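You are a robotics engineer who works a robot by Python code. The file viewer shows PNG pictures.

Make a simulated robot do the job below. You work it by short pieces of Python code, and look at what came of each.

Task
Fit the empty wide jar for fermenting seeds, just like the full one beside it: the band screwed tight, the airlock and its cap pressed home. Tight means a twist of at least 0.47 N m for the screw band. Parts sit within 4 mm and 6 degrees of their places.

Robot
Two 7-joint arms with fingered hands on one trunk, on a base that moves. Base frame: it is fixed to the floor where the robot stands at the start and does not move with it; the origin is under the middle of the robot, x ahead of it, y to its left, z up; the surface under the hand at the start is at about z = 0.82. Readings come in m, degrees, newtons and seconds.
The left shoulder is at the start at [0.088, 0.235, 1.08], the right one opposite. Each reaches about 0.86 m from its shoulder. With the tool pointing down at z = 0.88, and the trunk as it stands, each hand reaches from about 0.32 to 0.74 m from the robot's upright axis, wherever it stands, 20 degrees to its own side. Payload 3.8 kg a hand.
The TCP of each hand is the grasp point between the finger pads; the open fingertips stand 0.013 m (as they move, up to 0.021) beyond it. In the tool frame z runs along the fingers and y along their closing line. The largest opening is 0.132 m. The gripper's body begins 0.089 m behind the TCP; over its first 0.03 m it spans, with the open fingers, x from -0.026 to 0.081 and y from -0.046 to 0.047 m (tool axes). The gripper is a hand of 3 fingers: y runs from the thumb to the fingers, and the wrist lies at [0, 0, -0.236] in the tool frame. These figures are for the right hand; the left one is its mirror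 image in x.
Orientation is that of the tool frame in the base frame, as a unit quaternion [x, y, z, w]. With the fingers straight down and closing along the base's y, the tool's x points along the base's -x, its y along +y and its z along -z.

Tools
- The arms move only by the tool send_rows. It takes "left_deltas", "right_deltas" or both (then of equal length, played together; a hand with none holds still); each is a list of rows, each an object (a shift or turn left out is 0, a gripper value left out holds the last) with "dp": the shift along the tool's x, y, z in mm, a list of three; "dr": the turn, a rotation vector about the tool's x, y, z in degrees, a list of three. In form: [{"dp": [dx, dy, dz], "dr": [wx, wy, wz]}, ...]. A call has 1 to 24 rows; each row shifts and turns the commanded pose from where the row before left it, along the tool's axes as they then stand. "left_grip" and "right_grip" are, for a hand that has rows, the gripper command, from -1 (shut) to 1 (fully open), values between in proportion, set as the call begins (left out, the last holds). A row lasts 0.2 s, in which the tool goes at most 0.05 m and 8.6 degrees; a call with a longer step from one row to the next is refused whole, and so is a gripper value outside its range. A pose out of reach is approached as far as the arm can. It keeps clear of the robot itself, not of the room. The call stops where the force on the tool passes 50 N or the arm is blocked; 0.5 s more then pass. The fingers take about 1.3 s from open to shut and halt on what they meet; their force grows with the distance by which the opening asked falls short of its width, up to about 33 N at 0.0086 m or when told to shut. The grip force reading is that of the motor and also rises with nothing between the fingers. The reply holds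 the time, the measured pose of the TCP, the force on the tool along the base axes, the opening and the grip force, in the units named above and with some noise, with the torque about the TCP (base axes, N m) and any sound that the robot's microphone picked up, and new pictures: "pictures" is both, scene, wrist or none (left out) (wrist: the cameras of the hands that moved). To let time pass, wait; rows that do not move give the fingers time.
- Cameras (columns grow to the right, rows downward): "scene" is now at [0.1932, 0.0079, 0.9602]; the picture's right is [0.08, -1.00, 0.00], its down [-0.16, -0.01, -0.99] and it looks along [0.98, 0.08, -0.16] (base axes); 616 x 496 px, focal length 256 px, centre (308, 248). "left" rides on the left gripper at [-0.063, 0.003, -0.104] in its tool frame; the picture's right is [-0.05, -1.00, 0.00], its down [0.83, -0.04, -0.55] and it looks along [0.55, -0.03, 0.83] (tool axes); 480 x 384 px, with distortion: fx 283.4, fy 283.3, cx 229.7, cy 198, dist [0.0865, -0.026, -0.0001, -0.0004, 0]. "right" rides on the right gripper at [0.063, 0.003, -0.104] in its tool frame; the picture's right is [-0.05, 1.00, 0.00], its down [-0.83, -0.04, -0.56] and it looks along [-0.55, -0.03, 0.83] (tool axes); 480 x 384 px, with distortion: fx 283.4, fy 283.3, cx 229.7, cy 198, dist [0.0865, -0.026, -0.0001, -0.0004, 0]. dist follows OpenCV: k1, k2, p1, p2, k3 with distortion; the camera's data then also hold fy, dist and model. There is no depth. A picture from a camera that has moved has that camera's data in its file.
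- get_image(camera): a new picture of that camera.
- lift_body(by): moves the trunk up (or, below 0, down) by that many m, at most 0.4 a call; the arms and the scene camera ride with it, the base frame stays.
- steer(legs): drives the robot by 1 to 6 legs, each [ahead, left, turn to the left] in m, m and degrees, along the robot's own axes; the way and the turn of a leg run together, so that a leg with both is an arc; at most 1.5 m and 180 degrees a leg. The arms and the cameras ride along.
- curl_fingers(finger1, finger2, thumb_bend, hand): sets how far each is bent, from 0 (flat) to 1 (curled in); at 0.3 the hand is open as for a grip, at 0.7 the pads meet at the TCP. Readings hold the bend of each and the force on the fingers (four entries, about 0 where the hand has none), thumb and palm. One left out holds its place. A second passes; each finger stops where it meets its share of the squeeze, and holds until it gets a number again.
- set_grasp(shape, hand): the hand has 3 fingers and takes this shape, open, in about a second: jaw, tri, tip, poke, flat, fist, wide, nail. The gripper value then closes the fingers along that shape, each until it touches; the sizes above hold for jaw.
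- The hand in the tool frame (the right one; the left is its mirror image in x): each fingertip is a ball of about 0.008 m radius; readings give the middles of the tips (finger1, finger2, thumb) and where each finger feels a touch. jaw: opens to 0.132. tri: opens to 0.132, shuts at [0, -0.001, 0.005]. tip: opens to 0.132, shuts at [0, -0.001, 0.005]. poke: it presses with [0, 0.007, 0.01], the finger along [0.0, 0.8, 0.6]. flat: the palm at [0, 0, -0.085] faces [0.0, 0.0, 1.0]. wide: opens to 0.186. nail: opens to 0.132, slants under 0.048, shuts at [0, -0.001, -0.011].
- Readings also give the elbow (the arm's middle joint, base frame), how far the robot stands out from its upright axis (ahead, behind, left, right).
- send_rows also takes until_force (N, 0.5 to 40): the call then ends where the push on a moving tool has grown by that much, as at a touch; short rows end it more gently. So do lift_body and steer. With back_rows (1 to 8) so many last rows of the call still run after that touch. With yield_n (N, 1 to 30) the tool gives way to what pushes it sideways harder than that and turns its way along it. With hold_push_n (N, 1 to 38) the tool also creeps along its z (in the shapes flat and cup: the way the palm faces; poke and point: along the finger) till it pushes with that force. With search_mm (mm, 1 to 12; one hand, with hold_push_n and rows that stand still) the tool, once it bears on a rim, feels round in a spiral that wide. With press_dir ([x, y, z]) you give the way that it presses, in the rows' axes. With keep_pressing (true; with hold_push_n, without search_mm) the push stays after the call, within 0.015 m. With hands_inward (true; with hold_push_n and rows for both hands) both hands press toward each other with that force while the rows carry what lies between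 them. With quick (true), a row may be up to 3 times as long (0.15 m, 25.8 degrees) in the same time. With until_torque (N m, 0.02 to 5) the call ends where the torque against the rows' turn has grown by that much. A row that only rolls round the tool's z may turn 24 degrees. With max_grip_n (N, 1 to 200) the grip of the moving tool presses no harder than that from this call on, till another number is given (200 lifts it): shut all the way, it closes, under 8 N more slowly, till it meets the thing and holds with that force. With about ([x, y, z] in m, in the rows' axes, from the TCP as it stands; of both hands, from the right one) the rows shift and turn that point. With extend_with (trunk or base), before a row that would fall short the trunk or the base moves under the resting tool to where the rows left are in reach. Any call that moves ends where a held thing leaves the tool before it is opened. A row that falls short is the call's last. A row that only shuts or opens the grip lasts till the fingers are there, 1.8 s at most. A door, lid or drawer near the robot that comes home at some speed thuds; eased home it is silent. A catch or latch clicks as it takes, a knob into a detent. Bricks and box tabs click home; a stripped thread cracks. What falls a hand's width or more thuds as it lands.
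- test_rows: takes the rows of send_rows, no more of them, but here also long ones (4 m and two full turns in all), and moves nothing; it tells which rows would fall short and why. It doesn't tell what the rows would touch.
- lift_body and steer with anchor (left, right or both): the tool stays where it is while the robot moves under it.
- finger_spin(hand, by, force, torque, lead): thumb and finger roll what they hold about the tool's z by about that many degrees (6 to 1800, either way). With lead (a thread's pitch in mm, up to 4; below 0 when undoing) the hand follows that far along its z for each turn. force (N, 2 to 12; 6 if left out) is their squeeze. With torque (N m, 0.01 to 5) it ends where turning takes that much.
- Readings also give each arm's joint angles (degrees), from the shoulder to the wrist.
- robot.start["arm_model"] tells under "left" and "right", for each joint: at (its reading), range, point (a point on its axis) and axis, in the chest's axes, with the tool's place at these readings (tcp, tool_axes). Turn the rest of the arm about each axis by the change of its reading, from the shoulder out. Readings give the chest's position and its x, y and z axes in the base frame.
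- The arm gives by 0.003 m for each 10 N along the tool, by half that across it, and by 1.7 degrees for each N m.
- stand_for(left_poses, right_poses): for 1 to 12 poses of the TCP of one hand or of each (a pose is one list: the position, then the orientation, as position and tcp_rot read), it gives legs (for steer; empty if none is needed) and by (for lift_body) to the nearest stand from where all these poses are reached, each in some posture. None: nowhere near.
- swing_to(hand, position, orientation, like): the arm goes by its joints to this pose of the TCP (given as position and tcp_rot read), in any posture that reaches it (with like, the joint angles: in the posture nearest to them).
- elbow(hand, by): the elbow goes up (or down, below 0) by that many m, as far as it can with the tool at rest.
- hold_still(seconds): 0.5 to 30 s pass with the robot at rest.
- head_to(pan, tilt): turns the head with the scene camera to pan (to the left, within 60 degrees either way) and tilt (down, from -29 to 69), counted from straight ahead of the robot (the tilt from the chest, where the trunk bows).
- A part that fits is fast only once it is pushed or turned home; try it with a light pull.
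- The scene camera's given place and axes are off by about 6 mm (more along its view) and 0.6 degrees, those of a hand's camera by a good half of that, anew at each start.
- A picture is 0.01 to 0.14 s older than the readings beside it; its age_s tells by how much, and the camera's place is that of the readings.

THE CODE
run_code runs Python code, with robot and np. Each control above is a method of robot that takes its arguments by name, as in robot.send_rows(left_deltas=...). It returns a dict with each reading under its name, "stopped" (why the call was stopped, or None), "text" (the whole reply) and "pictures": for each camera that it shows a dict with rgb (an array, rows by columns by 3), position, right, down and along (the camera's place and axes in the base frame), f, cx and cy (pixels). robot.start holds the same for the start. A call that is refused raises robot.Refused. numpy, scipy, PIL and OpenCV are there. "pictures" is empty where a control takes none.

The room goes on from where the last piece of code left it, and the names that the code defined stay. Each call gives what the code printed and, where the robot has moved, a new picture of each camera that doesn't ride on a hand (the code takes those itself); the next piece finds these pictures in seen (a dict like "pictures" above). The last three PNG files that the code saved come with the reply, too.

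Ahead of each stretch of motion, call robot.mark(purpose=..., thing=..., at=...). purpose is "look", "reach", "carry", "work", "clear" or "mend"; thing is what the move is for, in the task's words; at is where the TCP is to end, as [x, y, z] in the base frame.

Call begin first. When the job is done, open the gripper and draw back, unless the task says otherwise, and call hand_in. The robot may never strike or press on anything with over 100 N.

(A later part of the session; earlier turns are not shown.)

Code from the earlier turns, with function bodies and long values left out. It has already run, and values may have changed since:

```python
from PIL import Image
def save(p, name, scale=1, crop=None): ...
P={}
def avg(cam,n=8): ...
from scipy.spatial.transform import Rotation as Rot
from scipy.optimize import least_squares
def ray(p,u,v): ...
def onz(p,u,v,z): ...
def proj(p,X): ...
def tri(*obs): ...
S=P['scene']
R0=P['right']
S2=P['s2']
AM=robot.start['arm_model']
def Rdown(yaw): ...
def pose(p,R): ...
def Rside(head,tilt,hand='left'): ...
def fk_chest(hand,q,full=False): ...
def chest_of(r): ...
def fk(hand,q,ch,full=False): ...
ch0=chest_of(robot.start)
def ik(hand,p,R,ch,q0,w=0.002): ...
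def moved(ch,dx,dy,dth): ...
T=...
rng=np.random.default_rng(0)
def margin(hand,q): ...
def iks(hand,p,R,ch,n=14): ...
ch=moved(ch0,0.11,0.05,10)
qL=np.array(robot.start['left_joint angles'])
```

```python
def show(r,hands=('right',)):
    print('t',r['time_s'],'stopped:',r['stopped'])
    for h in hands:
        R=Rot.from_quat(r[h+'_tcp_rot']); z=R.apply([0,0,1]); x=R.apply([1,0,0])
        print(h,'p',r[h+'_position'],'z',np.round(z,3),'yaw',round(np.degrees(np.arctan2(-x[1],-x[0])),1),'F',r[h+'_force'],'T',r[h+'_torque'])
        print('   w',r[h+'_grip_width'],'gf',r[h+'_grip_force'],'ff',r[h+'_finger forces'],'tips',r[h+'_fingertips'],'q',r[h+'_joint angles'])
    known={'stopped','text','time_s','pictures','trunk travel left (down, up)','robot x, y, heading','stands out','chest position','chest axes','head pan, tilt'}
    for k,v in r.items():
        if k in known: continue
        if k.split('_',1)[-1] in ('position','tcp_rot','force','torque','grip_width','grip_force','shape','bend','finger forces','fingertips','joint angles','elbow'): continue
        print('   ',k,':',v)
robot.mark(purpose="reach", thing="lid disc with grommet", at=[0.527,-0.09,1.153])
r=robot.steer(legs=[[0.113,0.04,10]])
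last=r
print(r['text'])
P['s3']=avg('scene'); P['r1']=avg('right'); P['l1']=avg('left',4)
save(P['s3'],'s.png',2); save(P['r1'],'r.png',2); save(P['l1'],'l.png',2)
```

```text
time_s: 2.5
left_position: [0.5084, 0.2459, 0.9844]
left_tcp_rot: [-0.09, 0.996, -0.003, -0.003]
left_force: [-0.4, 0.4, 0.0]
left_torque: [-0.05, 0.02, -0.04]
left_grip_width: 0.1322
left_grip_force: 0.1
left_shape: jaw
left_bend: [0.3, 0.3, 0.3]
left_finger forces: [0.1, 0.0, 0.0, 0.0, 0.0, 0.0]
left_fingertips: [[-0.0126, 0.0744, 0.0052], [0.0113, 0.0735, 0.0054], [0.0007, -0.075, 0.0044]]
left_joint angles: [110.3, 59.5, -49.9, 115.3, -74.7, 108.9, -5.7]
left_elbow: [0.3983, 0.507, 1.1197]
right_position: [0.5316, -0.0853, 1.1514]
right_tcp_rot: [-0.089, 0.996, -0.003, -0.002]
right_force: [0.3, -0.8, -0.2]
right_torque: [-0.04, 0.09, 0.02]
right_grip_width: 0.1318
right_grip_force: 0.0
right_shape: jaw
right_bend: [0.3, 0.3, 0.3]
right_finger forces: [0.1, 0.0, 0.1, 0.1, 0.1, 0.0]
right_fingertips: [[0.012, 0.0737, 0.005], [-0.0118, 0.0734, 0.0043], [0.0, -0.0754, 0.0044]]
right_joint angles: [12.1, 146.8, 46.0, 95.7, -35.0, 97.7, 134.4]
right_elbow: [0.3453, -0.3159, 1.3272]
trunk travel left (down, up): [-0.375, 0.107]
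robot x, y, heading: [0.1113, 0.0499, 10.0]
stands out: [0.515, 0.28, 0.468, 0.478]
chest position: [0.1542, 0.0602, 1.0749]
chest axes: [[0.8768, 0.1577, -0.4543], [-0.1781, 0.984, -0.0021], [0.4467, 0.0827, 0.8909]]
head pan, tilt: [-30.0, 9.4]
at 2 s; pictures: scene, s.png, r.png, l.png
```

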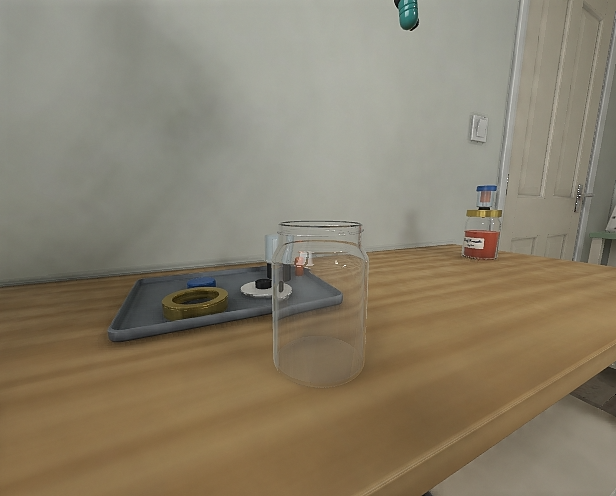

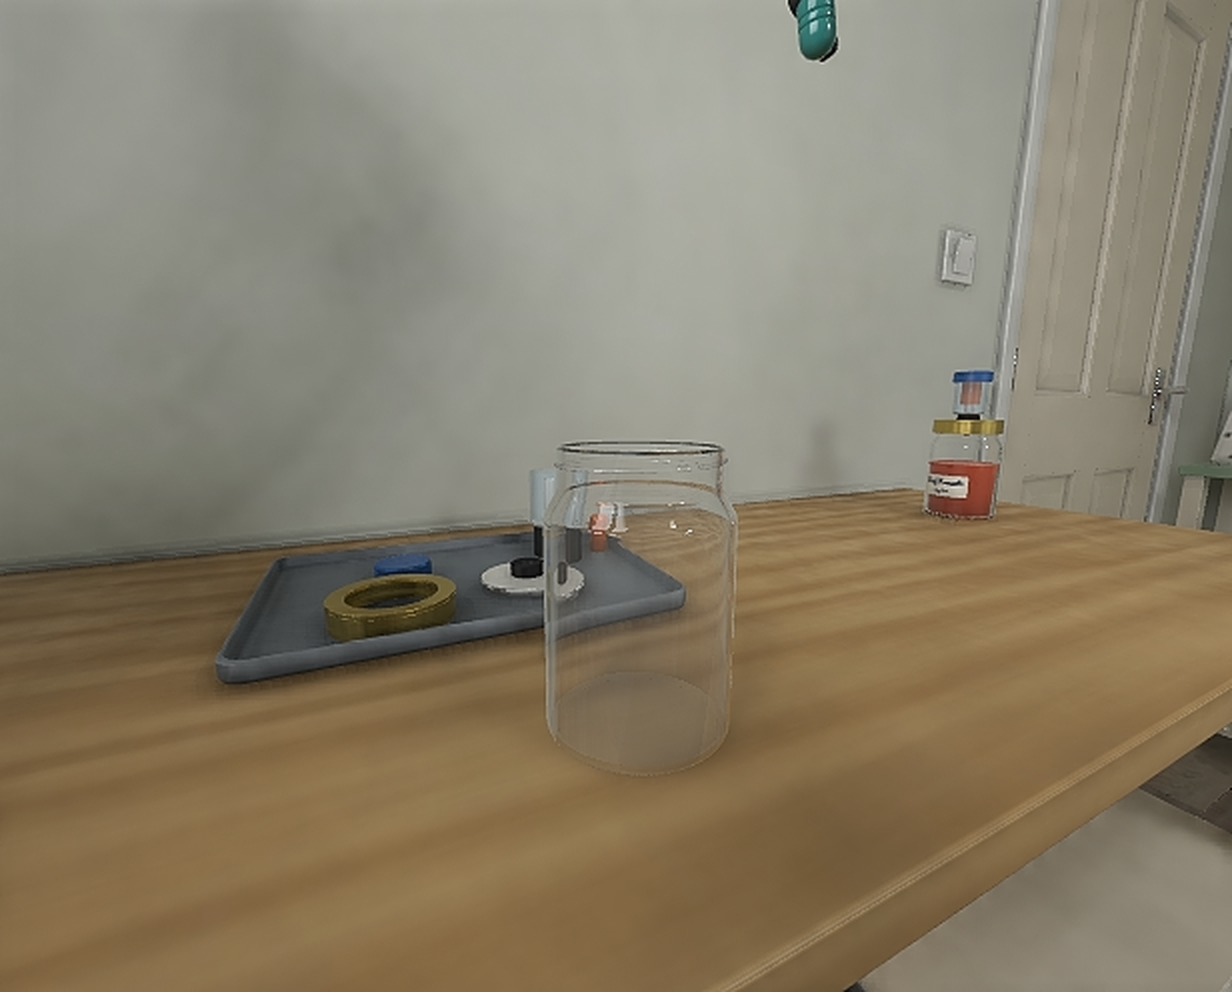

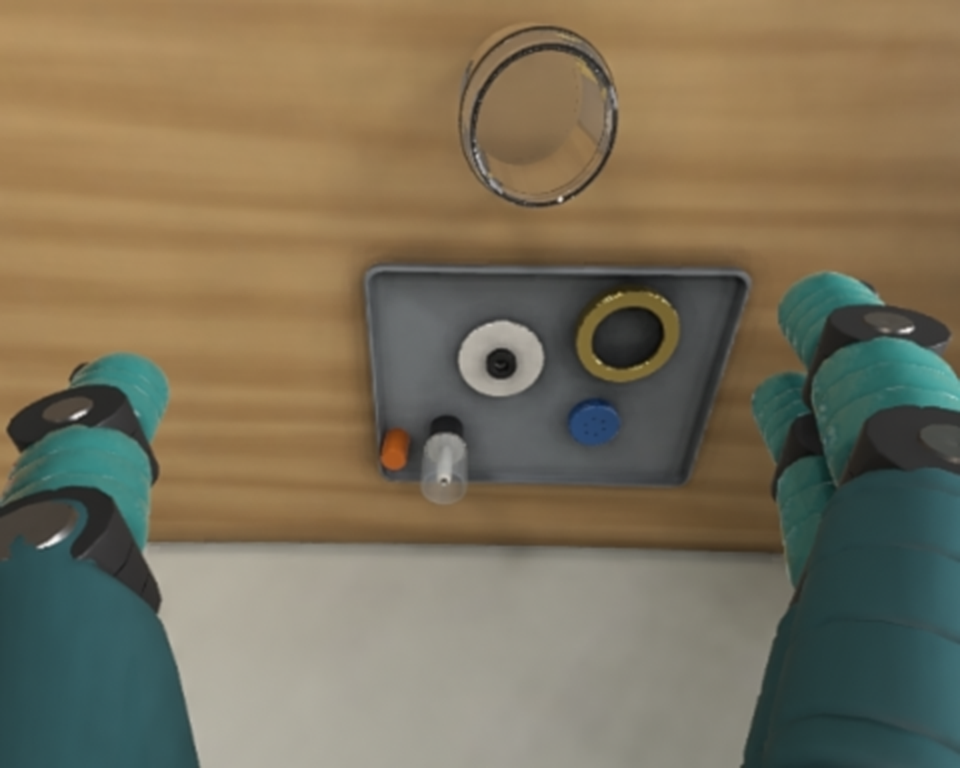

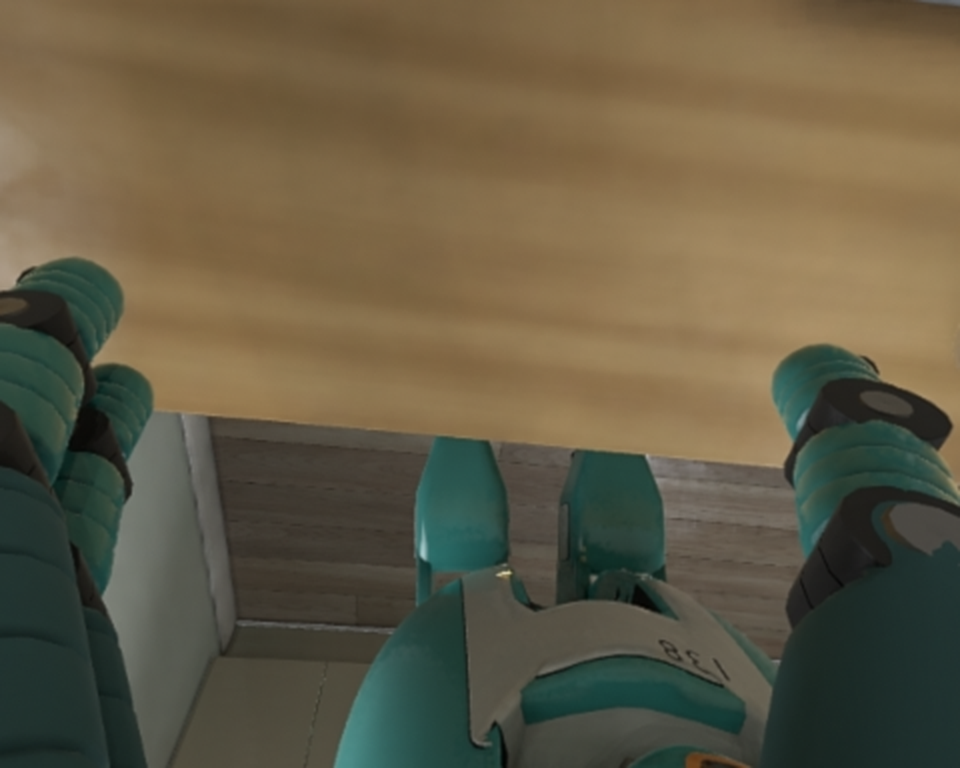

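```python
last=r
save(P['r1'],'a.png',6,(180,130,360,260))
save(P['s3'],'b.png',6,(150,210,380,400))
save(P['r1'],'c.png',8,(220,5,320,110))
for k in ('s3','r1'): print({a:b for a,b in P[k].items() if a!='rgb'})
```

```text
{'position': array([0.3005, 0.0365, 0.9594]), 'right': array([-0.338 , -0.9412,  0.004 ]), 'down': array([-0.1576,  0.0524, -0.9861]), 'along': array([ 0.9279, -0.3339, -0.1661]), 'f': 256.4, 'cx': 308.0, 'cy': 248.0, 'age_s': 0.035}
{'position': array([ 0.4706, -0.0928,  1.2558]), 'right': array([-0.1268,  0.9919, -0.0043]), 'down': array([0.828 , 0.1082, 0.5502]), 'along': array([ 0.5462,  0.0662, -0.8351]), 'f': 283.4, 'cx': 229.7, 'cy': 198.0, 'fy': 283.3, 'dist': array([ 0.0865, -0.026 , -0.0001, -0.0004,  0.    ]), 'model': 'radial', 'age_s': 0.027}
at 2 s; pictures: a.png, b.png, c.png
```

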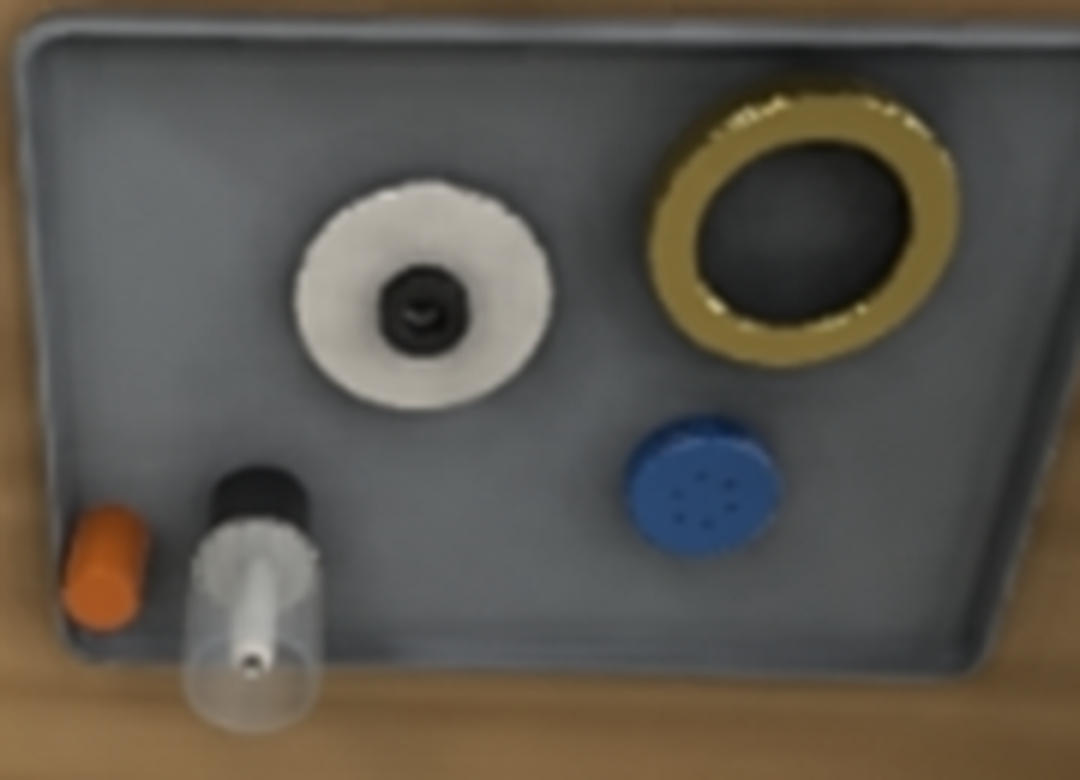

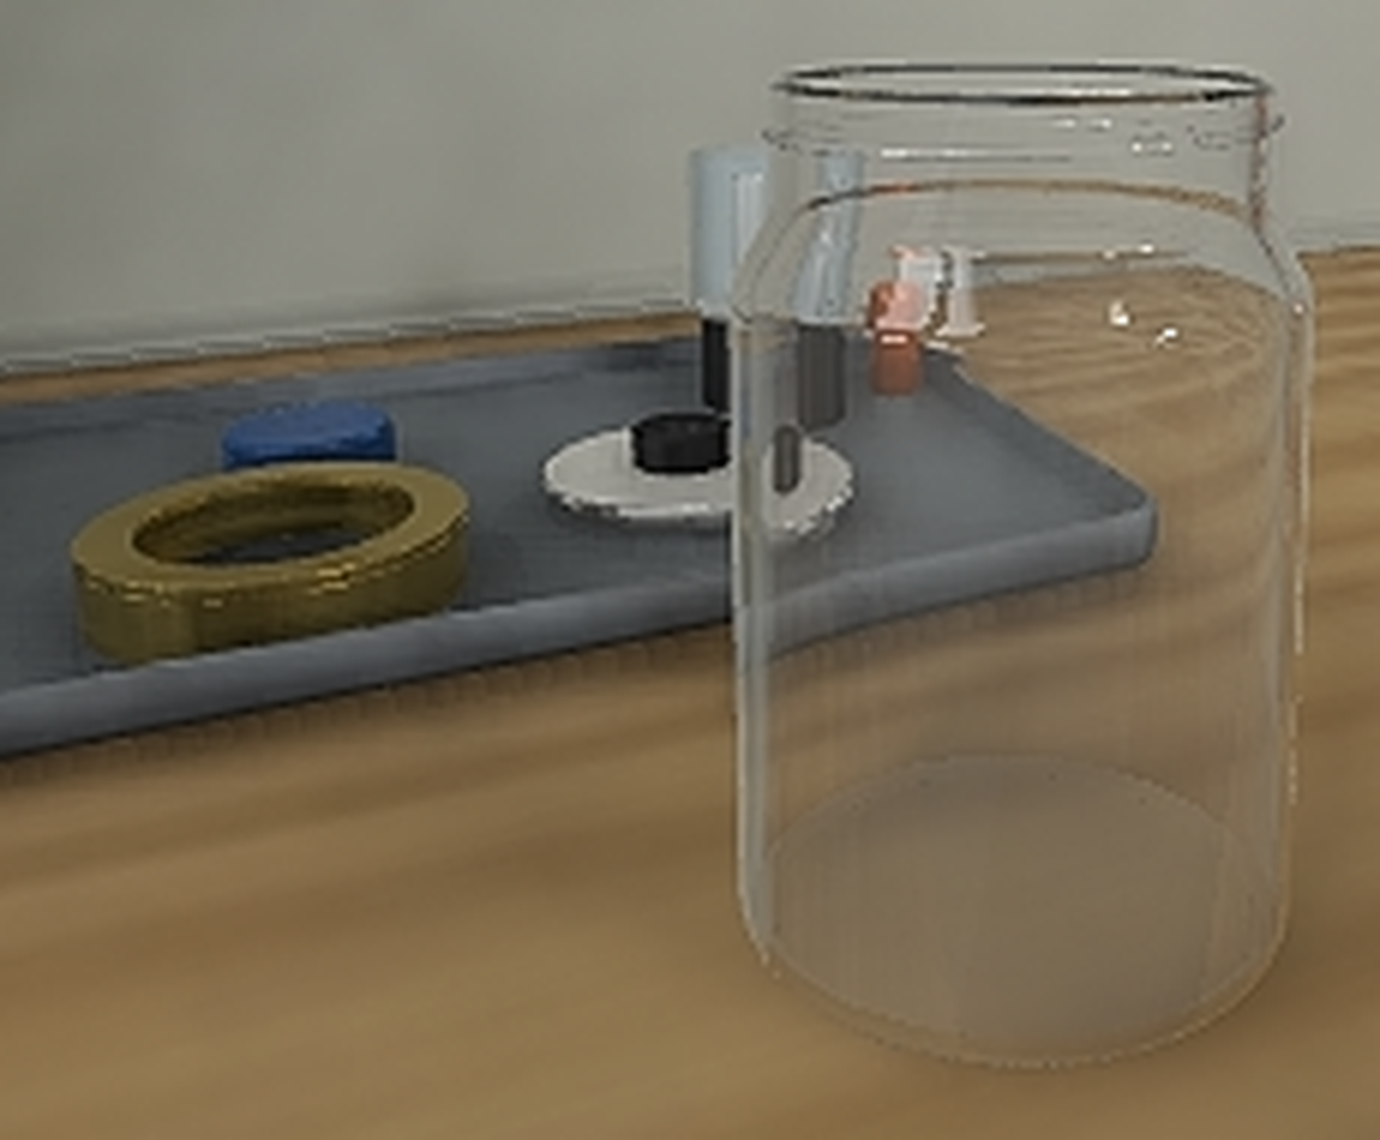

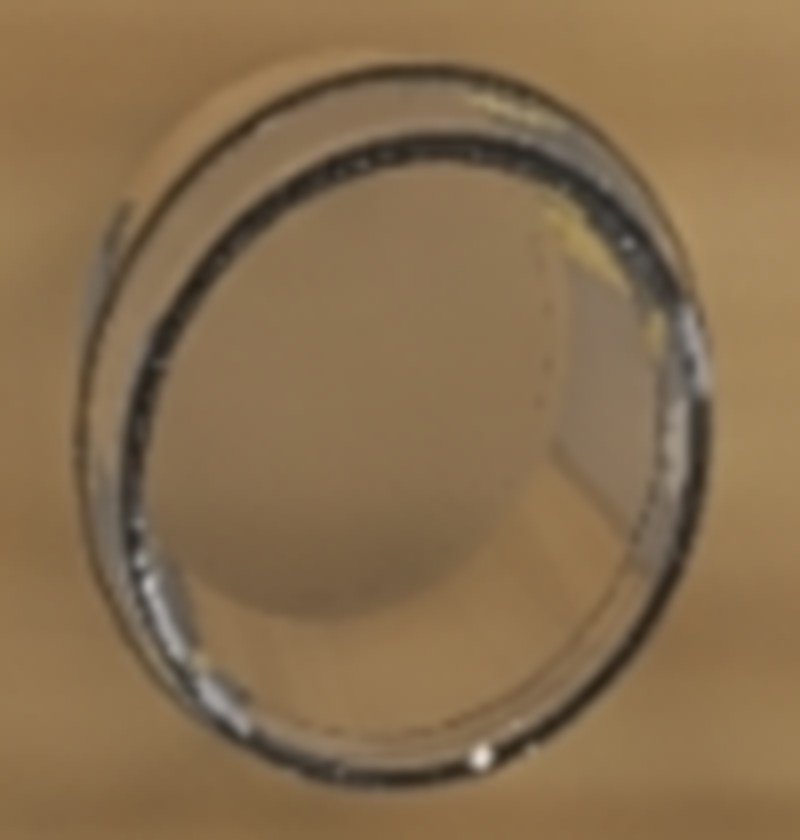

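```python
from scipy.ndimage import map_coordinates, gaussian_filter
from PIL import ImageDraw
R1=P['r1'];S3=P['s3']
def A(U,V): return (R1,180+U/6,130+V/6)
def B(U,V): return (S3,150+U/6,210+V/6)
def C0(U,V): return (R0,260+U/6,110+V/6)
print('disc',tri(A(423,295),C0(431,761),B(683,472)))
print('grommet top',tri(A(423,315),C0(436,783),B(681,428)))
print('band top',tri(A(803,232),B(272,526),(S,220+311/4,190+325/4)))
print('blue top',tri(A(703,498),C0(703,885),B(309,424)))
print('air tube top',tri(A(252,661),C0(335,1102)))
print('air rim',tri(A(251,683),C0(343,1118)))
print('float top',tri(A(101,598),C0(168,1037)))
print('jar rim',tri((R1,220+415/8,5+462/8),B(1022,84),(S,220+632/4,190+121/4),(S2,10+725/5,205+85/5)))
def circ(c,r,n=72,a0=0,a1=360):
    a=np.radians(np.linspace(a0,a1,n,endpoint=(a1-a0)<360)); return np.c_[c[0]+r*np.cos(a),c[1]+r*np.sin(a),np.full(n,c[2])]
def overlay(p,name,curves=(),pts=(),scale=4,crop=None):
    crop=crop or (0,0,p['rgb'].shape[1],p['rgb'].shape[0])
    im=Image.fromarray(p['rgb']).crop(crop); im=im.resize((int(im.width*scale),int(im.height*scale)),Image.LANCZOS); d=ImageDraw.Draw(im)
    for cv_ in curves:
        uv=(proj(p,cv_)-crop[:2])*scale
        for u,v in uv: d.ellipse([u-1,v-1,u+1,v+1],fill=(255,0,0))
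    for pp in pts:
        for u,v in (np.array(pp).reshape(-1,2)-crop[:2])*scale: d.ellipse([u-1.5,v-1.5,u+1.5,v+1.5],fill=(0,255,0))
    im.save(name)
def rad(p,c,uv): return [round(float(np.linalg.norm(onz(p,u,v,c[2])[:2]-np.array(c[:2]))),4) for u,v in uv]
for nm,cc,z,ps in [('disc',(423,295),0.829,[(294,295),(553,292),(423,180),(423,410)]),('grom',(423,315),0.84,[(378,315),(469,315),(423,356)]),
                ('band',(803,232),0.839,[(650,260),(960,205),(780,366),(700,245),(910,220)]),('blue',(703,498),0.835,[(627,500),(780,495),(700,557)]),
                ('air',(251,683),0.905,[(184,683),(319,683),(251,733)]),('float',(101,598),0.86,[(64,598),(139,598)])]:
    c=onz(*A(*cc),z); print(nm,c,rad(R1,c,[A(*q)[1:] for q in ps]))
```

```text
disc (array([ 0.7092, -0.0285,  0.8263]), [0.0013, 0.0062, 0.0059])
grommet top (array([ 0.7093, -0.0293,  0.8379]), [0.0014, 0.0049, 0.0046])
band top (array([0.67  , 0.0682, 0.8346]), [0.0026, 0.0018, 0.0026])
blue top (array([0.7657, 0.0678, 0.8322]), [0.0013, 0.0044, 0.0043])
air tube top (array([ 0.7825, -0.0677,  0.9073]), [0.0008, 0.0008])
air rim (array([ 0.7854, -0.0668,  0.9119]), [0.0002, 0.0002])
float top (array([ 0.7998, -0.1116,  0.8668]), [0.0006, 0.0006])
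jar rim (array([ 0.5094, -0.0484,  0.9428]), [0.0019, 0.0016, 0.0031, 0.0031])
disc [ 0.7065 -0.0283  0.829 ] [0.0371, 0.0372, 0.0364, 0.0397]
grom [ 0.7068 -0.0289  0.84  ] [0.0127, 0.013, 0.0136]
band [0.6684 0.0693 0.839 ] [0.0412, 0.0409, 0.043, 0.0275, 0.0281]
blue [0.7625 0.0672 0.835 ] [0.0229, 0.023, 0.0229]
air [ 0.7919 -0.0664  0.905 ] [0.0185, 0.0188, 0.0188]
float [ 0.805  -0.1115  0.86  ] [0.0111, 0.0114]
at 2 s; pictures: none, as the robot has not moved
```

```python
from scipy.spatial.transform import Slerp
def cur(h,r=None):
    r=r or last
    return np.array(r[h+'_position'],float), Rot.from_quat(r[h+'_tcp_rot'])
def to_rows(p0,R0_,poses):
    rows=[];p,R=p0,R0_
    for q,Q in poses:
        rows.append({'dp':[float(x) for x in R.inv().apply(q-p)*1000],'dr':[float(x) for x in np.degrees((R.inv()*Q).as_rotvec())]})
        p,R=q,Q
    return rows
def ease(n,k=0.25):
    t=(np.arange(n)+0.5)/n; v=np.minimum(1,np.minimum(t,1-t)/k*0.75+0.25); s=np.cumsum(v); return s/s[-1]
def bez(ctrl,s):
    c=[np.array(x,float) for x in ctrl]
    while len(c)>1: c=[a*(1-s)+b*s for a,b in zip(c[:-1],c[1:])]
    return c[0]
def path(p0,R0_,ctrl,R1_,n,rot_span=(0,1),spin=None):
    # Bezier path; spin: extra turn (deg about the vertical) that may exceed 180
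    out=[]
    if spin is not None:
        Rs=Rot.from_euler('z',spin,degrees=True); rv=((Rs*R0_).inv()*R1_).as_rotvec()
    else: rv=(R0_.inv()*R1_).as_rotvec()
    for s in ease(n):
        a=np.clip((s-rot_span[0])/(rot_span[1]-rot_span[0]),0,1)
        R=R0_*Rot.from_rotvec(rv*a)
        if spin is not None: R=Rot.from_euler('z',spin*a,degrees=True)*R
        out.append((bez([p0]+list(ctrl),s),R))
    return out
def rowmax(rows): return round(max(np.linalg.norm(x.get('dp',[0,0,0])) for x in rows),1), round(max(np.linalg.norm(x.get('dr',[0,0,0])) for x in rows),1)
ch=chest_of(last)
JAR=np.array([0.5085,-0.0485])
RL=Rside(-92,8); zL=RL.apply([0,0,1])
gL=np.r_[JAR,0.876]-0.007*zL
preL=gL-0.085*zL
p0,Q0=cur('left')
ps=path(p0,Q0,[[0.51,0.19,0.97],preL-0.06*zL+[0,0,0.005],preL],RL,20,(0,0.97))
rowsL=to_rows(p0,Q0,ps); print(rowmax(rowsL))
t=robot.test_rows(left_deltas=rowsL+[{'dp':[0,0,85]}]); print(t['text'])
q=np.array(last['left_joint angles'])
for p_,R_ in ps[1::3]+[(gL,RL)]:
    q,e,er=ik('left',p_,R_,ch,q); pts=fk('left',q,ch,True)[2]; print(p_,np.round(q),round(e,1),'elb',pts[3],'wr',pts[5])
for q0 in ([75,45,-65,110,-110,45,-110],[90,55,-80,110,-130,55,-90],[100,55,-90,110,-140,65,-80]):
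    q,e,er=ik('left',gL,RL,ch,np.array(q0,float)); print(np.round(q),fk('left',q,ch,True)[2][3])
```

```text
(np.float64(15.4), np.float64(7.8))
every row is in reach
left fingertips at the last pose, as now bent (base frame): [[0.58, -0.053, 0.89], [0.58, -0.049, 0.867], [0.431, -0.045, 0.878]]
[0.5087 0.2374 0.9819] [108.  61. -48. 119. -77. 105.  -9.] 0.0 elb [0.3989 0.5141 1.1109] wr [0.4959 0.252  1.2175]
[0.5095 0.2105 0.9709] [101.  64. -42. 127. -83.  94. -19.] 0.0 elb [0.3814 0.5341 1.0872] wr [0.4625 0.2674 1.1955]
[0.5107 0.1722 0.9511] [ 88.  66. -37. 135. -93.  76. -35.] 0.0 elb [0.3535 0.5559 1.0418] wr [0.4382 0.2879 1.1441]
[0.5117 0.1321 0.9287] [  73.   64.  -36.  136. -100.   57.  -58.] 0.0 elb [0.3245 0.5638 0.9857] wr [0.4386 0.3023 1.0755]
[0.5123 0.0923 0.9077] [ 64.  59. -39. 129. -90.  40. -95.] 0.0 elb [0.3097 0.5514 0.9343] wr [0.4635 0.3038 1.0015]
[0.5121 0.0588 0.8935] [  62.   50.  -43.  117.  -65.   39. -140.] 0.0 elb [0.3176 0.5203 0.8952] wr [0.5033 0.2902 0.9409]
[0.5117 0.0425 0.8888] [  60.   43.  -40.  111.  -63.   46. -151.] 0.0 elb [0.3195 0.4915 0.8655] wr [0.5198 0.2765 0.9216]
[ 0.5087 -0.0416  0.877 ] [  66.   33.  -49.  108.  -73.   38. -144.] 0.0 elb [0.3544 0.4374 0.8547] wr [0.5169 0.1924 0.9098]
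[  68.   35.  -52.  108.  -70.   34. -146.] [0.3629 0.4455 0.8686]
[  70.   37.  -55.  108.  -67.   32. -148.] [0.3684 0.4501 0.878 ]
[  71.   37.  -56.  108.  -65.   31. -149.] [0.3717 0.4526 0.8838]
at 2 s; pictures: scene
```

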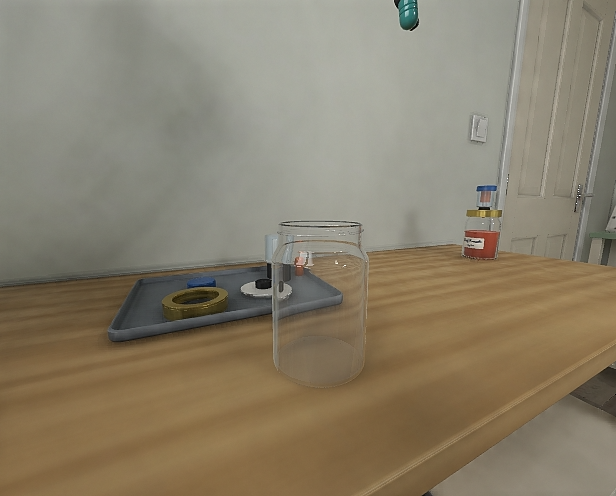

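```python
def ik_el(hand,p,R,ch,q0,ez):
    rg=np.array(AM[hand]['range']); q0=np.clip(q0,rg[:,0]+1.01,rg[:,1]-1.01); Rm=R.as_matrix()
    def f(q):
        a,b,pts=fk(hand,q,ch,True)
        return np.r_[(a-p)*1000, np.degrees(Rot.from_matrix(b@Rm.T).as_rotvec())*3, (pts[3][2]-ez)*100]
    s=least_squares(f,q0,bounds=(rg[:,0]+1,rg[:,1]-1),max_nfev=80)
    return s.x, np.linalg.norm(s.fun[:3]), np.linalg.norm(s.fun[3:6])/3
for head in (-92,-75,-60,-45):
    R_=Rside(head,8); g=np.r_[JAR,0.876]-0.007*R_.apply([0,0,1]); print('head',head)
    for q0 in ([70,37,-55,108,-67,32,-148],[80,45,-70,120,60,-30,60],[80,45,-70,120,-150,30,-60]):
        q=np.array(q0,float); o=[]
        for ez in (0.90,0.95,1.0):
            q,e,er=ik_el('left',g,R_,ch,q,ez); pts=fk('left',q,ch,True)[2]
            print('   ',ez,np.round(q),round(e,1),round(er,1),'m',round(margin('left',q)),'elb',pts[3])
```

```text
head -92
    0.9 [  75.   39.  -60.  108.  -59.   27. -153.] 0.0 0.0 m 19 elb [0.3805 0.4585 0.9   ]
    0.95 [  84.   43.  -72.  108.  -36.   19. -171.] 0.0 0.0 m 1 elb [0.4037 0.4669 0.9463]
    1.0 [  85.   44.  -73.  109.  -35.   19. -171.] 0.5 0.5 m 1 elb [0.4059 0.4673 0.9514]
    0.9 [ 75.  39. -60. 108. 121. -27.  27.] 0.0 0.0 m 36 elb [0.3806 0.4585 0.9   ]
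    0.95 [ 85.  44. -73. 108. 147. -19.   7.] 0.0 0.0 m 17 elb [0.4054 0.467  0.95  ]
    1.0 [ 90.  45. -79. 109. 163. -17.  -7.] 0.2 0.2 m 1 elb [0.4155 0.4668 0.9727]
    0.9 [  75.   39.  -60.  108.  -59.   27. -153.] 0.0 0.0 m 19 elb [0.3805 0.4585 0.9   ]
    0.95 [  84.   43.  -72.  108.  -36.   19. -171.] 0.0 0.0 m 1 elb [0.4037 0.4669 0.9463]
    1.0 [  85.   44.  -73.  109.  -35.   19. -171.] 0.5 0.5 m 1 elb [0.4059 0.4673 0.9514]
head -75
    0.9 [  73.   42.  -67.  122. -144.   14.  -69.] 0.0 0.0 m 20 elb [0.3696 0.4733 0.9   ]
    0.95 [  79.   44.  -73.  122. -163.   11.  -46.] 0.3 0.2 m 1 elb [0.3847 0.4767 0.9253]
    1.0 [  80.   45.  -73.  122. -163.   11.  -46.] 0.7 0.7 m 1 elb [0.3873 0.4771 0.93  ]
    0.9 [ 73.  42. -67. 122.  36. -14. 111.] 0.0 0.0 m 22 elb [0.3696 0.4733 0.9   ]
    0.95 [ 84.  46. -79. 122. -12. -11. 165.] 0.0 0.0 m 7 elb [0.3986 0.4769 0.95  ]
    1.0 [ 86.  46. -81. 122. -17. -12. 171.] 0.4 0.4 m 1 elb [0.4029 0.4765 0.9582]
    0.9 [  73.   42.  -67.  122. -144.   14.  -69.] 0.0 0.0 m 20 elb [0.3696 0.4733 0.9   ]
    0.95 [  79.   44.  -73.  122. -163.   11.  -46.] 0.3 0.2 m 1 elb [0.3847 0.4767 0.9253]
    1.0 [  80.   45.  -73.  122. -163.   11.  -46.] 0.7 0.7 m 1 elb [0.3873 0.4771 0.93  ]
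head -60
    0.9 [  55.   30.  -54.  129. -163.   35.  -66.] 1.0 1.0 m 1 elb [0.3025 0.4294 0.8106]
    0.95 [  56.   31.  -55.  129. -163.   35.  -65.] 1.6 1.5 m 1 elb [0.3088 0.4335 0.8166]
    1.0 [  58.   32.  -56.  129. -163.   34.  -63.] 2.2 2.1 m 1 elb [0.3151 0.4376 0.8229]
    0.9 [ 76.  40. -75. 130. -14. -36. 159.] 0.0 0.0 m 13 elb [0.3801 0.4591 0.9   ]
    0.95 [ 83.  41. -82. 130. -20. -38. 171.] 0.2 0.2 m 1 elb [0.4014 0.4583 0.9316]
    1.0 [ 84.  41. -83. 130. -20. -38. 171.] 0.6 0.5 m 1 elb [0.4033 0.4582 0.9349]
    0.9 [  55.   30.  -54.  129. -163.   35.  -66.] 1.0 1.0 m 1 elb [0.3025 0.4294 0.8106]
    0.95 [  56.   31.  -55.  129. -163.   35.  -65.] 1.6 1.5 m 1 elb [0.3088 0.4335 0.8166]
    1.0 [  58.   32.  -56.  129. -163.   34.  -63.] 2.2 2.1 m 1 elb [0.3151 0.4376 0.8229]
head -45
    0.9 [   5.  -22.  -36.  130. -161.   55. -136.] 0.5 0.2 m 1 elb [0.066  0.1503 0.7862]
    0.95 [   5.  -22.  -36.  130. -161.   55. -136.] 0.7 0.3 m 1 elb [0.0654 0.1502 0.7864]
    1.0 [   5.  -22.  -36.  130. -161.   55. -136.] 0.9 0.3 m 1 elb [0.0647 0.1501 0.7866]
    0.9 [ 81.  32. -85. 133. -25. -64. 170.] 0.0 0.0 m 2 elb [0.406 0.413 0.9  ]
    0.95 [ 82.  32. -86. 133. -25. -65. 171.] 0.4 0.3 m 1 elb [0.4104 0.4123 0.9062]
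    1.0 [ 83.  32. -86. 133. -24. -65. 171.] 0.7 0.7 m 1 elb [0.4122 0.412  0.9089]
    0.9 [   5.  -22.  -36.  130. -161.   55. -136.] 0.5 0.2 m 1 elb [0.066  0.1503 0.7862]
    0.95 [   5.  -22.  -36.  130. -161.   55. -136.] 0.7 0.3 m 1 elb [0.0654 0.1502 0.7864]
    1.0 [   5.  -22.  -36.  130. -161.   55. -136.] 0.9 0.3 m 1 elb [0.0647 0.1501 0.7866]
at 2 s; pictures: none, as the robot has not moved
```

```python
def simswing(hand,q0,q1,n=8):
    for s in np.linspace(0,1,n+1):
        q=np.array(q0)*(1-s)+np.array(q1)*s; p,R,pts=fk(hand,q,ch,True)
        print('  ',round(s,2),'tcp',np.round(p,3),'z',np.round(R[:,2],2),'y',np.round(R[:,1],2),'elb',np.round(pts[3],3),'wr',np.round(pts[5],3))
for head,tilt in ((-100,10),(-105,10)):
    R_=Rside(head,tilt); z_=R_.apply([0,0,1]); g=np.r_[JAR,0.876]-0.007*z_; pre=g-0.085*z_
    print(head)
    for ez in (0.92,0.94,0.96):
        qa,e,er=ik_el('left',pre,R_,ch,np.array([75,39,-60,108,-59,27,-153.]),ez); qb,e2,er2=ik_el('left',g,R_,ch,qa,ez)
        print(ez,np.round(qa),round(e,1),np.round(qb),round(e2,1))
R_=Rside(-100,10); z_=R_.apply([0,0,1]); g=np.r_[JAR,0.876]-0.007*z_; pre=g-0.085*z_
qa,e,er=ik_el('left',pre,R_,ch,np.array([75,39,-60,108,-59,27,-153.]),0.93)
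simswing('left',last['left_joint angles'],qa)
qr,e,er=ik_el('right',np.array([0.707,-0.028,0.97]),Rdown(35),ch,np.array([117,59,-90,85,-79,79,115.]),1.2); print(np.round(qr),e)
simswing('right',last['right_joint angles'],qr)
```

```text
-100
0.92 [  74.   47.  -52.  102.  -45.   49. -164.] 0.0 [  80.   38.  -62.  101.  -48.   37. -162.] 0.0
0.94 [  77.   49.  -57.  103.  -39.   45. -169.] 0.0 [  84.   40.  -68.  101.  -40.   34. -168.] 0.0
0.96 [  79.   50.  -60.  103.  -36.   44. -171.] 0.1 [  86.   41.  -70.  102.  -36.   32. -171.] 0.1
-105
0.92 [  76.   43.  -51.   95.  -43.   57. -167.] 0.0 [  81.   36.  -61.   96.  -45.   44. -166.] 0.0
0.94 [  79.   45.  -57.   96.  -37.   54. -171.] 0.0 [  85.   38.  -66.   96.  -38.   41. -171.] 0.0
0.96 [  80.   46.  -57.   96.  -37.   53. -171.] 0.2 [  85.   38.  -67.   96.  -37.   41. -171.] 0.2
   0.0 tcp [0.508 0.246 0.986] z [-0.   -0.01 -1.  ] y [-0.18  0.98 -0.01] elb [0.404 0.507 1.117] wr [0.509 0.247 1.222]
   0.12 tcp [0.498 0.211 0.96 ] z [-0.12 -0.16 -0.98] y [ 0.15  0.97 -0.18] elb [0.407 0.506 1.094] wr [0.527 0.25  1.191]
   0.25 tcp [0.488 0.177 0.941] z [-0.23 -0.32 -0.92] y [ 0.41  0.82 -0.39] elb [0.408 0.506 1.071] wr [0.542 0.253 1.158]
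   0.38 tcp [0.481 0.145 0.928] z [-0.31 -0.47 -0.82] y [ 0.6   0.58 -0.56] elb [0.407 0.505 1.047] wr [0.555 0.256 1.123]
   0.5 tcp [0.478 0.115 0.92 ] z [-0.36 -0.61 -0.7 ] y [ 0.72  0.29 -0.63] elb [0.404 0.504 1.023] wr [0.563 0.259 1.087]
   0.62 tcp [0.481 0.089 0.915] z [-0.37 -0.73 -0.57] y [ 0.81  0.03 -0.58] elb [0.398 0.503 0.999] wr [0.569 0.262 1.049]
   0.75 tcp [0.489 0.067 0.91 ] z [-0.35 -0.84 -0.42] y [ 0.89 -0.15 -0.44] elb [0.391 0.501 0.976] wr [0.571 0.265 1.011]
   0.88 tcp [0.504 0.051 0.904] z [-0.28 -0.92 -0.29] y [ 0.95 -0.21 -0.23] elb [0.382 0.5   0.953] wr [0.57  0.268 0.972]
   1.0 tcp [0.524 0.041 0.892] z [-0.17 -0.97 -0.17] y [ 0.98 -0.17  0.  ] elb [0.37  0.498 0.93 ] wr [0.565 0.27  0.933]
[132.  63. -92.  85. -69.  89. 113.] 1.173986207947996e-13
   0.0 tcp [ 0.531 -0.085  1.153] z [-0. -0. -1.] y [-0.18  0.98 -0.  ] elb [ 0.349 -0.312  1.327] wr [ 0.533 -0.084  1.389]
   0.12 tcp [ 0.565 -0.169  1.17 ] z [ 0.1   0.13 -0.99] y [-0.02  0.99  0.13] elb [ 0.32  -0.373  1.3  ] wr [ 0.542 -0.2    1.403]
   0.25 tcp [ 0.59  -0.235  1.153] z [ 0.14  0.27 -0.95] y [0.07 0.96 0.28] elb [ 0.313 -0.42   1.254] wr [ 0.556 -0.298  1.378]
   0.38 tcp [ 0.618 -0.264  1.109] z [ 0.13  0.38 -0.91] y [0.09 0.91 0.4 ] elb [ 0.33  -0.447  1.202] wr [ 0.586 -0.355  1.325]
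   0.5 tcp [ 0.647 -0.249  1.057] z [ 0.07  0.46 -0.88] y [0.05 0.88 0.47] elb [ 0.368 -0.45   1.157] wr [ 0.632 -0.359  1.265]
   0.62 tcp [ 0.673 -0.199  1.011] z [-0.03  0.47 -0.88] y [-0.05  0.88  0.47] elb [ 0.419 -0.429  1.13 ] wr [ 0.679 -0.31   1.219]
   0.75 tcp [ 0.689 -0.132  0.98 ] z [-0.1   0.39 -0.91] y [-0.22  0.89  0.41] elb [ 0.471 -0.387  1.129] wr [ 0.713 -0.225  1.196]
   0.88 tcp [ 0.697 -0.069  0.965] z [-0.11  0.23 -0.97] y [-0.41  0.88  0.25] elb [ 0.51  -0.33   1.154] wr [ 0.722 -0.123  1.194]
   1.0 tcp [ 0.707 -0.028  0.97 ] z [ 0. -0. -1.] y [-0.57  0.82  0.  ] elb [ 0.526 -0.266  1.2  ] wr [ 0.707 -0.028  1.206]
at 2 s; pictures: none, as the robot has not moved
```

```python
RL=Rside(-98,10); zL=RL.apply([0,0,1]); gL=np.r_[JAR,0.876]-0.008*zL; preL=gL-0.08*zL
qa,e,er=ik_el('left',preL,RL,ch,np.array([75,39,-60,108,-59,27,-153.]),0.93); print(qa)
robot.mark(purpose="reach", thing="empty wide jar (to hold it)", at=gL.tolist())
last=r=robot.swing_to(hand='left',position=preL.tolist(),orientation=RL.as_quat().tolist(),like=qa.tolist())
show(r,('left','right')); print(r['left_elbow'],r['chest position'])
P['l2']=avg('left',4); P['r2']=avg('right',4)
save(P['l2'],'l.png',2); save(P['r2'],'r.png',2)
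```

```text
[  74.9253   48.7236  -55.1458  105.1828  -43.2742   43.1937 -164.7964]
t 6.4 stopped: None
left p [0.5202, 0.0367, 0.8911] z [-0.138 -0.975 -0.174] yaw -98.6 F [-1.6, 0.6, 0.6] T [0.02, 0.01, -0.02]
   w 0.1322 gf 0.1 ff [0.0, 0.0, 0.0, 0.1, 0.8, 0.1] tips [[-0.0126, 0.0744, 0.0052], [0.0113, 0.0735, 0.0054], [-0.0001, -0.0762, 0.0038]] q [74.5, 48.4, -54.2, 104.6, -43.5, 44.2, -164.7]
right p [0.5287, -0.0876, 1.1527] z [-0.002 -0.    -1.   ] yaw 10.2 F [-0.1, 0.1, -0.5] T [0.01, 0.0, 0.0]
   w 0.1318 gf 0.1 ff [0.0, 0.1, 0.0, 0.0, 0.0, 0.1] tips [[0.012, 0.0737, 0.005], [-0.0118, 0.0734, 0.0043], [0.0, -0.0754, 0.0044]] q [12.3, 146.7, 46.0, 95.7, -35.0, 97.7, 134.4]
    left_touch : [None, None, [-0.0007, -0.07, 0.009]]
[0.3664, 0.498, 0.9307] [0.1518, 0.058, 1.0739]
at 6 s; pictures: scene, l.png, r.png
```

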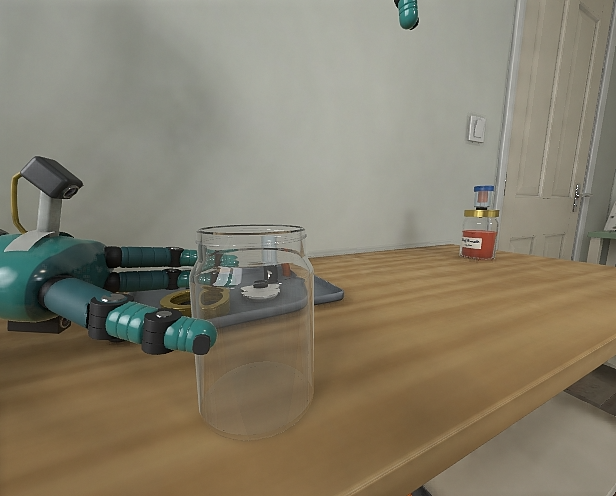

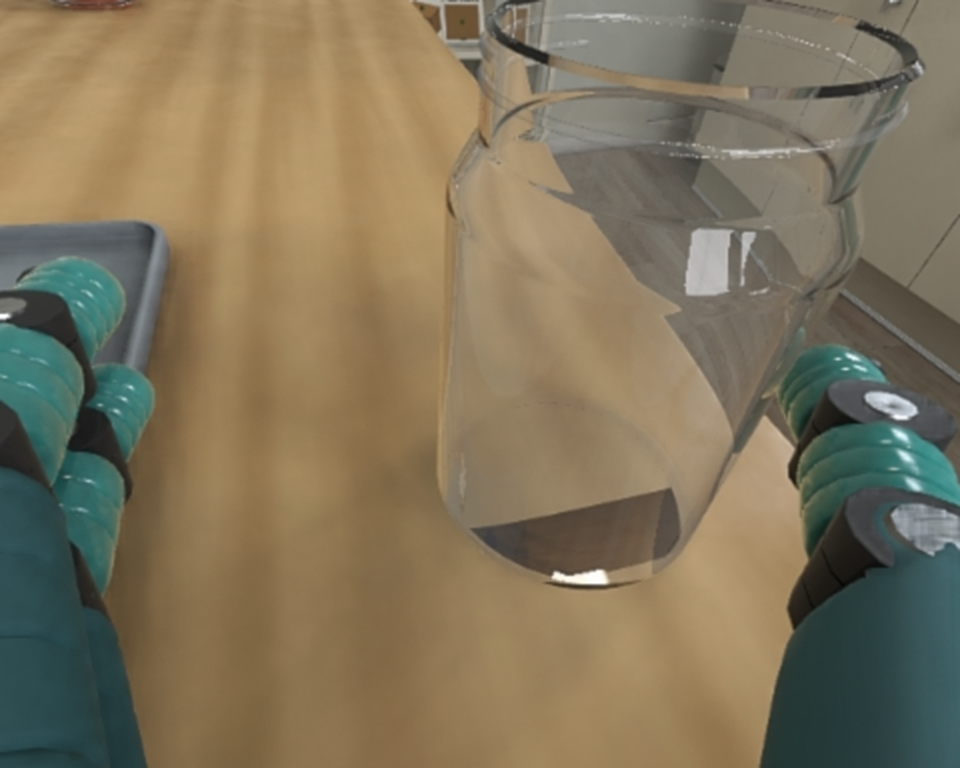

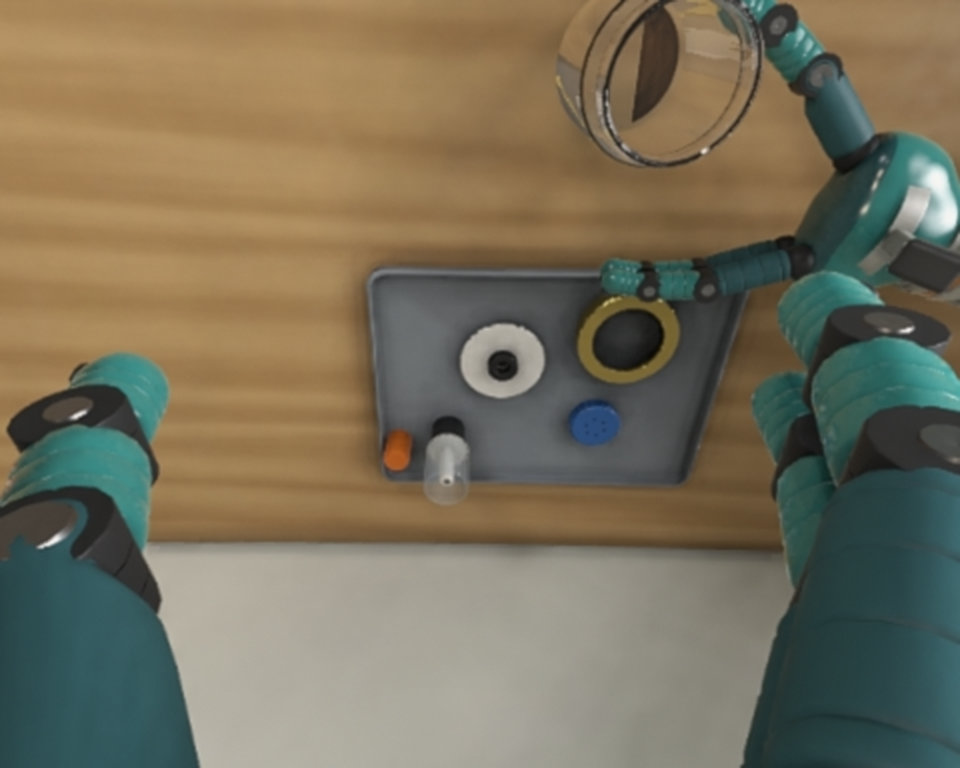

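```python
print(r['text'])
P['s4']=avg('scene')
save(P['r2'],'a.png',7,(270,0,400,100))
save(P['s4'],'b.png',5,(170,210,340,450))
def ridge_pts(p,c,r,a0=0,a1=360,n=60,w=3.0,mode='dark',chan=None,thr=6):
    g=p['rgb'].astype(float); g=g.mean(2) if chan is None else g@np.array(chan,float)
    g=gaussian_filter(g,0.5)
    X=circ(c,r,n,a0,a1); X2=circ(c,r+0.0005,n,a0,a1)
    ang=np.arctan2(X[:,1]-c[1],X[:,0]-c[0]); Xt=X+0.0005*np.c_[-np.sin(ang),np.cos(ang),0*ang]
    uv=proj(p,X); tg=proj(p,Xt)-uv; nn=np.c_[tg[:,1],-tg[:,0]]; nn/=np.linalg.norm(nn,axis=1)[:,None]
    nn*=np.sign(np.sum(nn*(proj(p,X2)-uv),1))[:,None]
    s=np.arange(-w,w+.01,0.1); out=[]; H,W=g.shape
    for u,d in zip(uv,nn):
        q=u+s[:,None]*d
        if q.min()<1 or q[:,0].max()>W-1 or q[:,1].max()>H-1: continue
        v=map_coordinates(g,[q[:,1]-0.5,q[:,0]-0.5],order=3,mode='nearest',prefilter=False)
        if mode=='dark': sc=np.minimum(v[0],v[-1])-v
        else: sc=np.gradient(v,0.1)*(-1 if mode=='in' else 1)   # 'in': bright inside
        i=np.argmax(sc)
        if 0<i<len(s)-1 and sc[i]>thr: out.append(q[i])
    return np.array(out)
R2=P['r2'];S4=P['s4'];L2=P['l2']
print(tri((R2,683/2,72/2),(S4,251,230),(L2,708/2,42/2)))
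print(onz(R2,683/2,72/2,0.943))
```

```text
time_s: 6.4
left_position: [0.5202, 0.0367, 0.8911]
left_tcp_rot: [0.579, 0.502, -0.485, 0.422]
left_force: [-1.6, 0.6, 0.6]
left_torque: [0.02, 0.01, -0.02]
left_grip_width: 0.1322
left_grip_force: 0.1
left_shape: jaw
left_bend: [0.3, 0.3, 0.3]
left_finger forces: [0.0, 0.0, 0.0, 0.1, 0.8, 0.1]
left_fingertips: [[-0.0126, 0.0744, 0.0052], [0.0113, 0.0735, 0.0054], [-0.0001, -0.0762, 0.0038]]
left_touch: [-, -, [-0.0007, -0.07, 0.009]]
left_joint angles: [74.5, 48.4, -54.2, 104.6, -43.5, 44.2, -164.7]
left_elbow: [0.3664, 0.498, 0.9307]
right_position: [0.5287, -0.0876, 1.1527]
right_tcp_rot: [-0.089, 0.996, 0.0, -0.001]
right_force: [-0.1, 0.1, -0.5]
right_torque: [0.01, 0.0, 0.0]
right_grip_width: 0.1318
right_grip_force: 0.1
right_shape: jaw
right_bend: [0.3, 0.3, 0.3]
right_finger forces: [0.0, 0.1, 0.0, 0.0, 0.0, 0.1]
right_fingertips: [[0.012, 0.0737, 0.005], [-0.0118, 0.0734, 0.0043], [0.0, -0.0754, 0.0044]]
right_joint angles: [12.3, 146.7, 46.0, 95.7, -35.0, 97.7, 134.4]
right_elbow: [0.3423, -0.3144, 1.3243]
trunk travel left (down, up): [-0.375, 0.107]
robot x, y, heading: [0.1112, 0.0499, 9.9]
stands out: [0.529, 0.28, 0.466, 0.482]
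chest position: [0.1518, 0.058, 1.0739]
chest axes: [[0.8781, 0.1587, -0.4514], [-0.1779, 0.984, -0.0001], [0.4442, 0.0804, 0.8923]]
head pan, tilt: [-30.1, 9.4]
(array([0.4761, 0.0115, 0.9449]), [0.0016, 0.0022, 0.0024])
[0.4778 0.0124 0.943 ]
at 6 s; pictures: a.png, b.png
```

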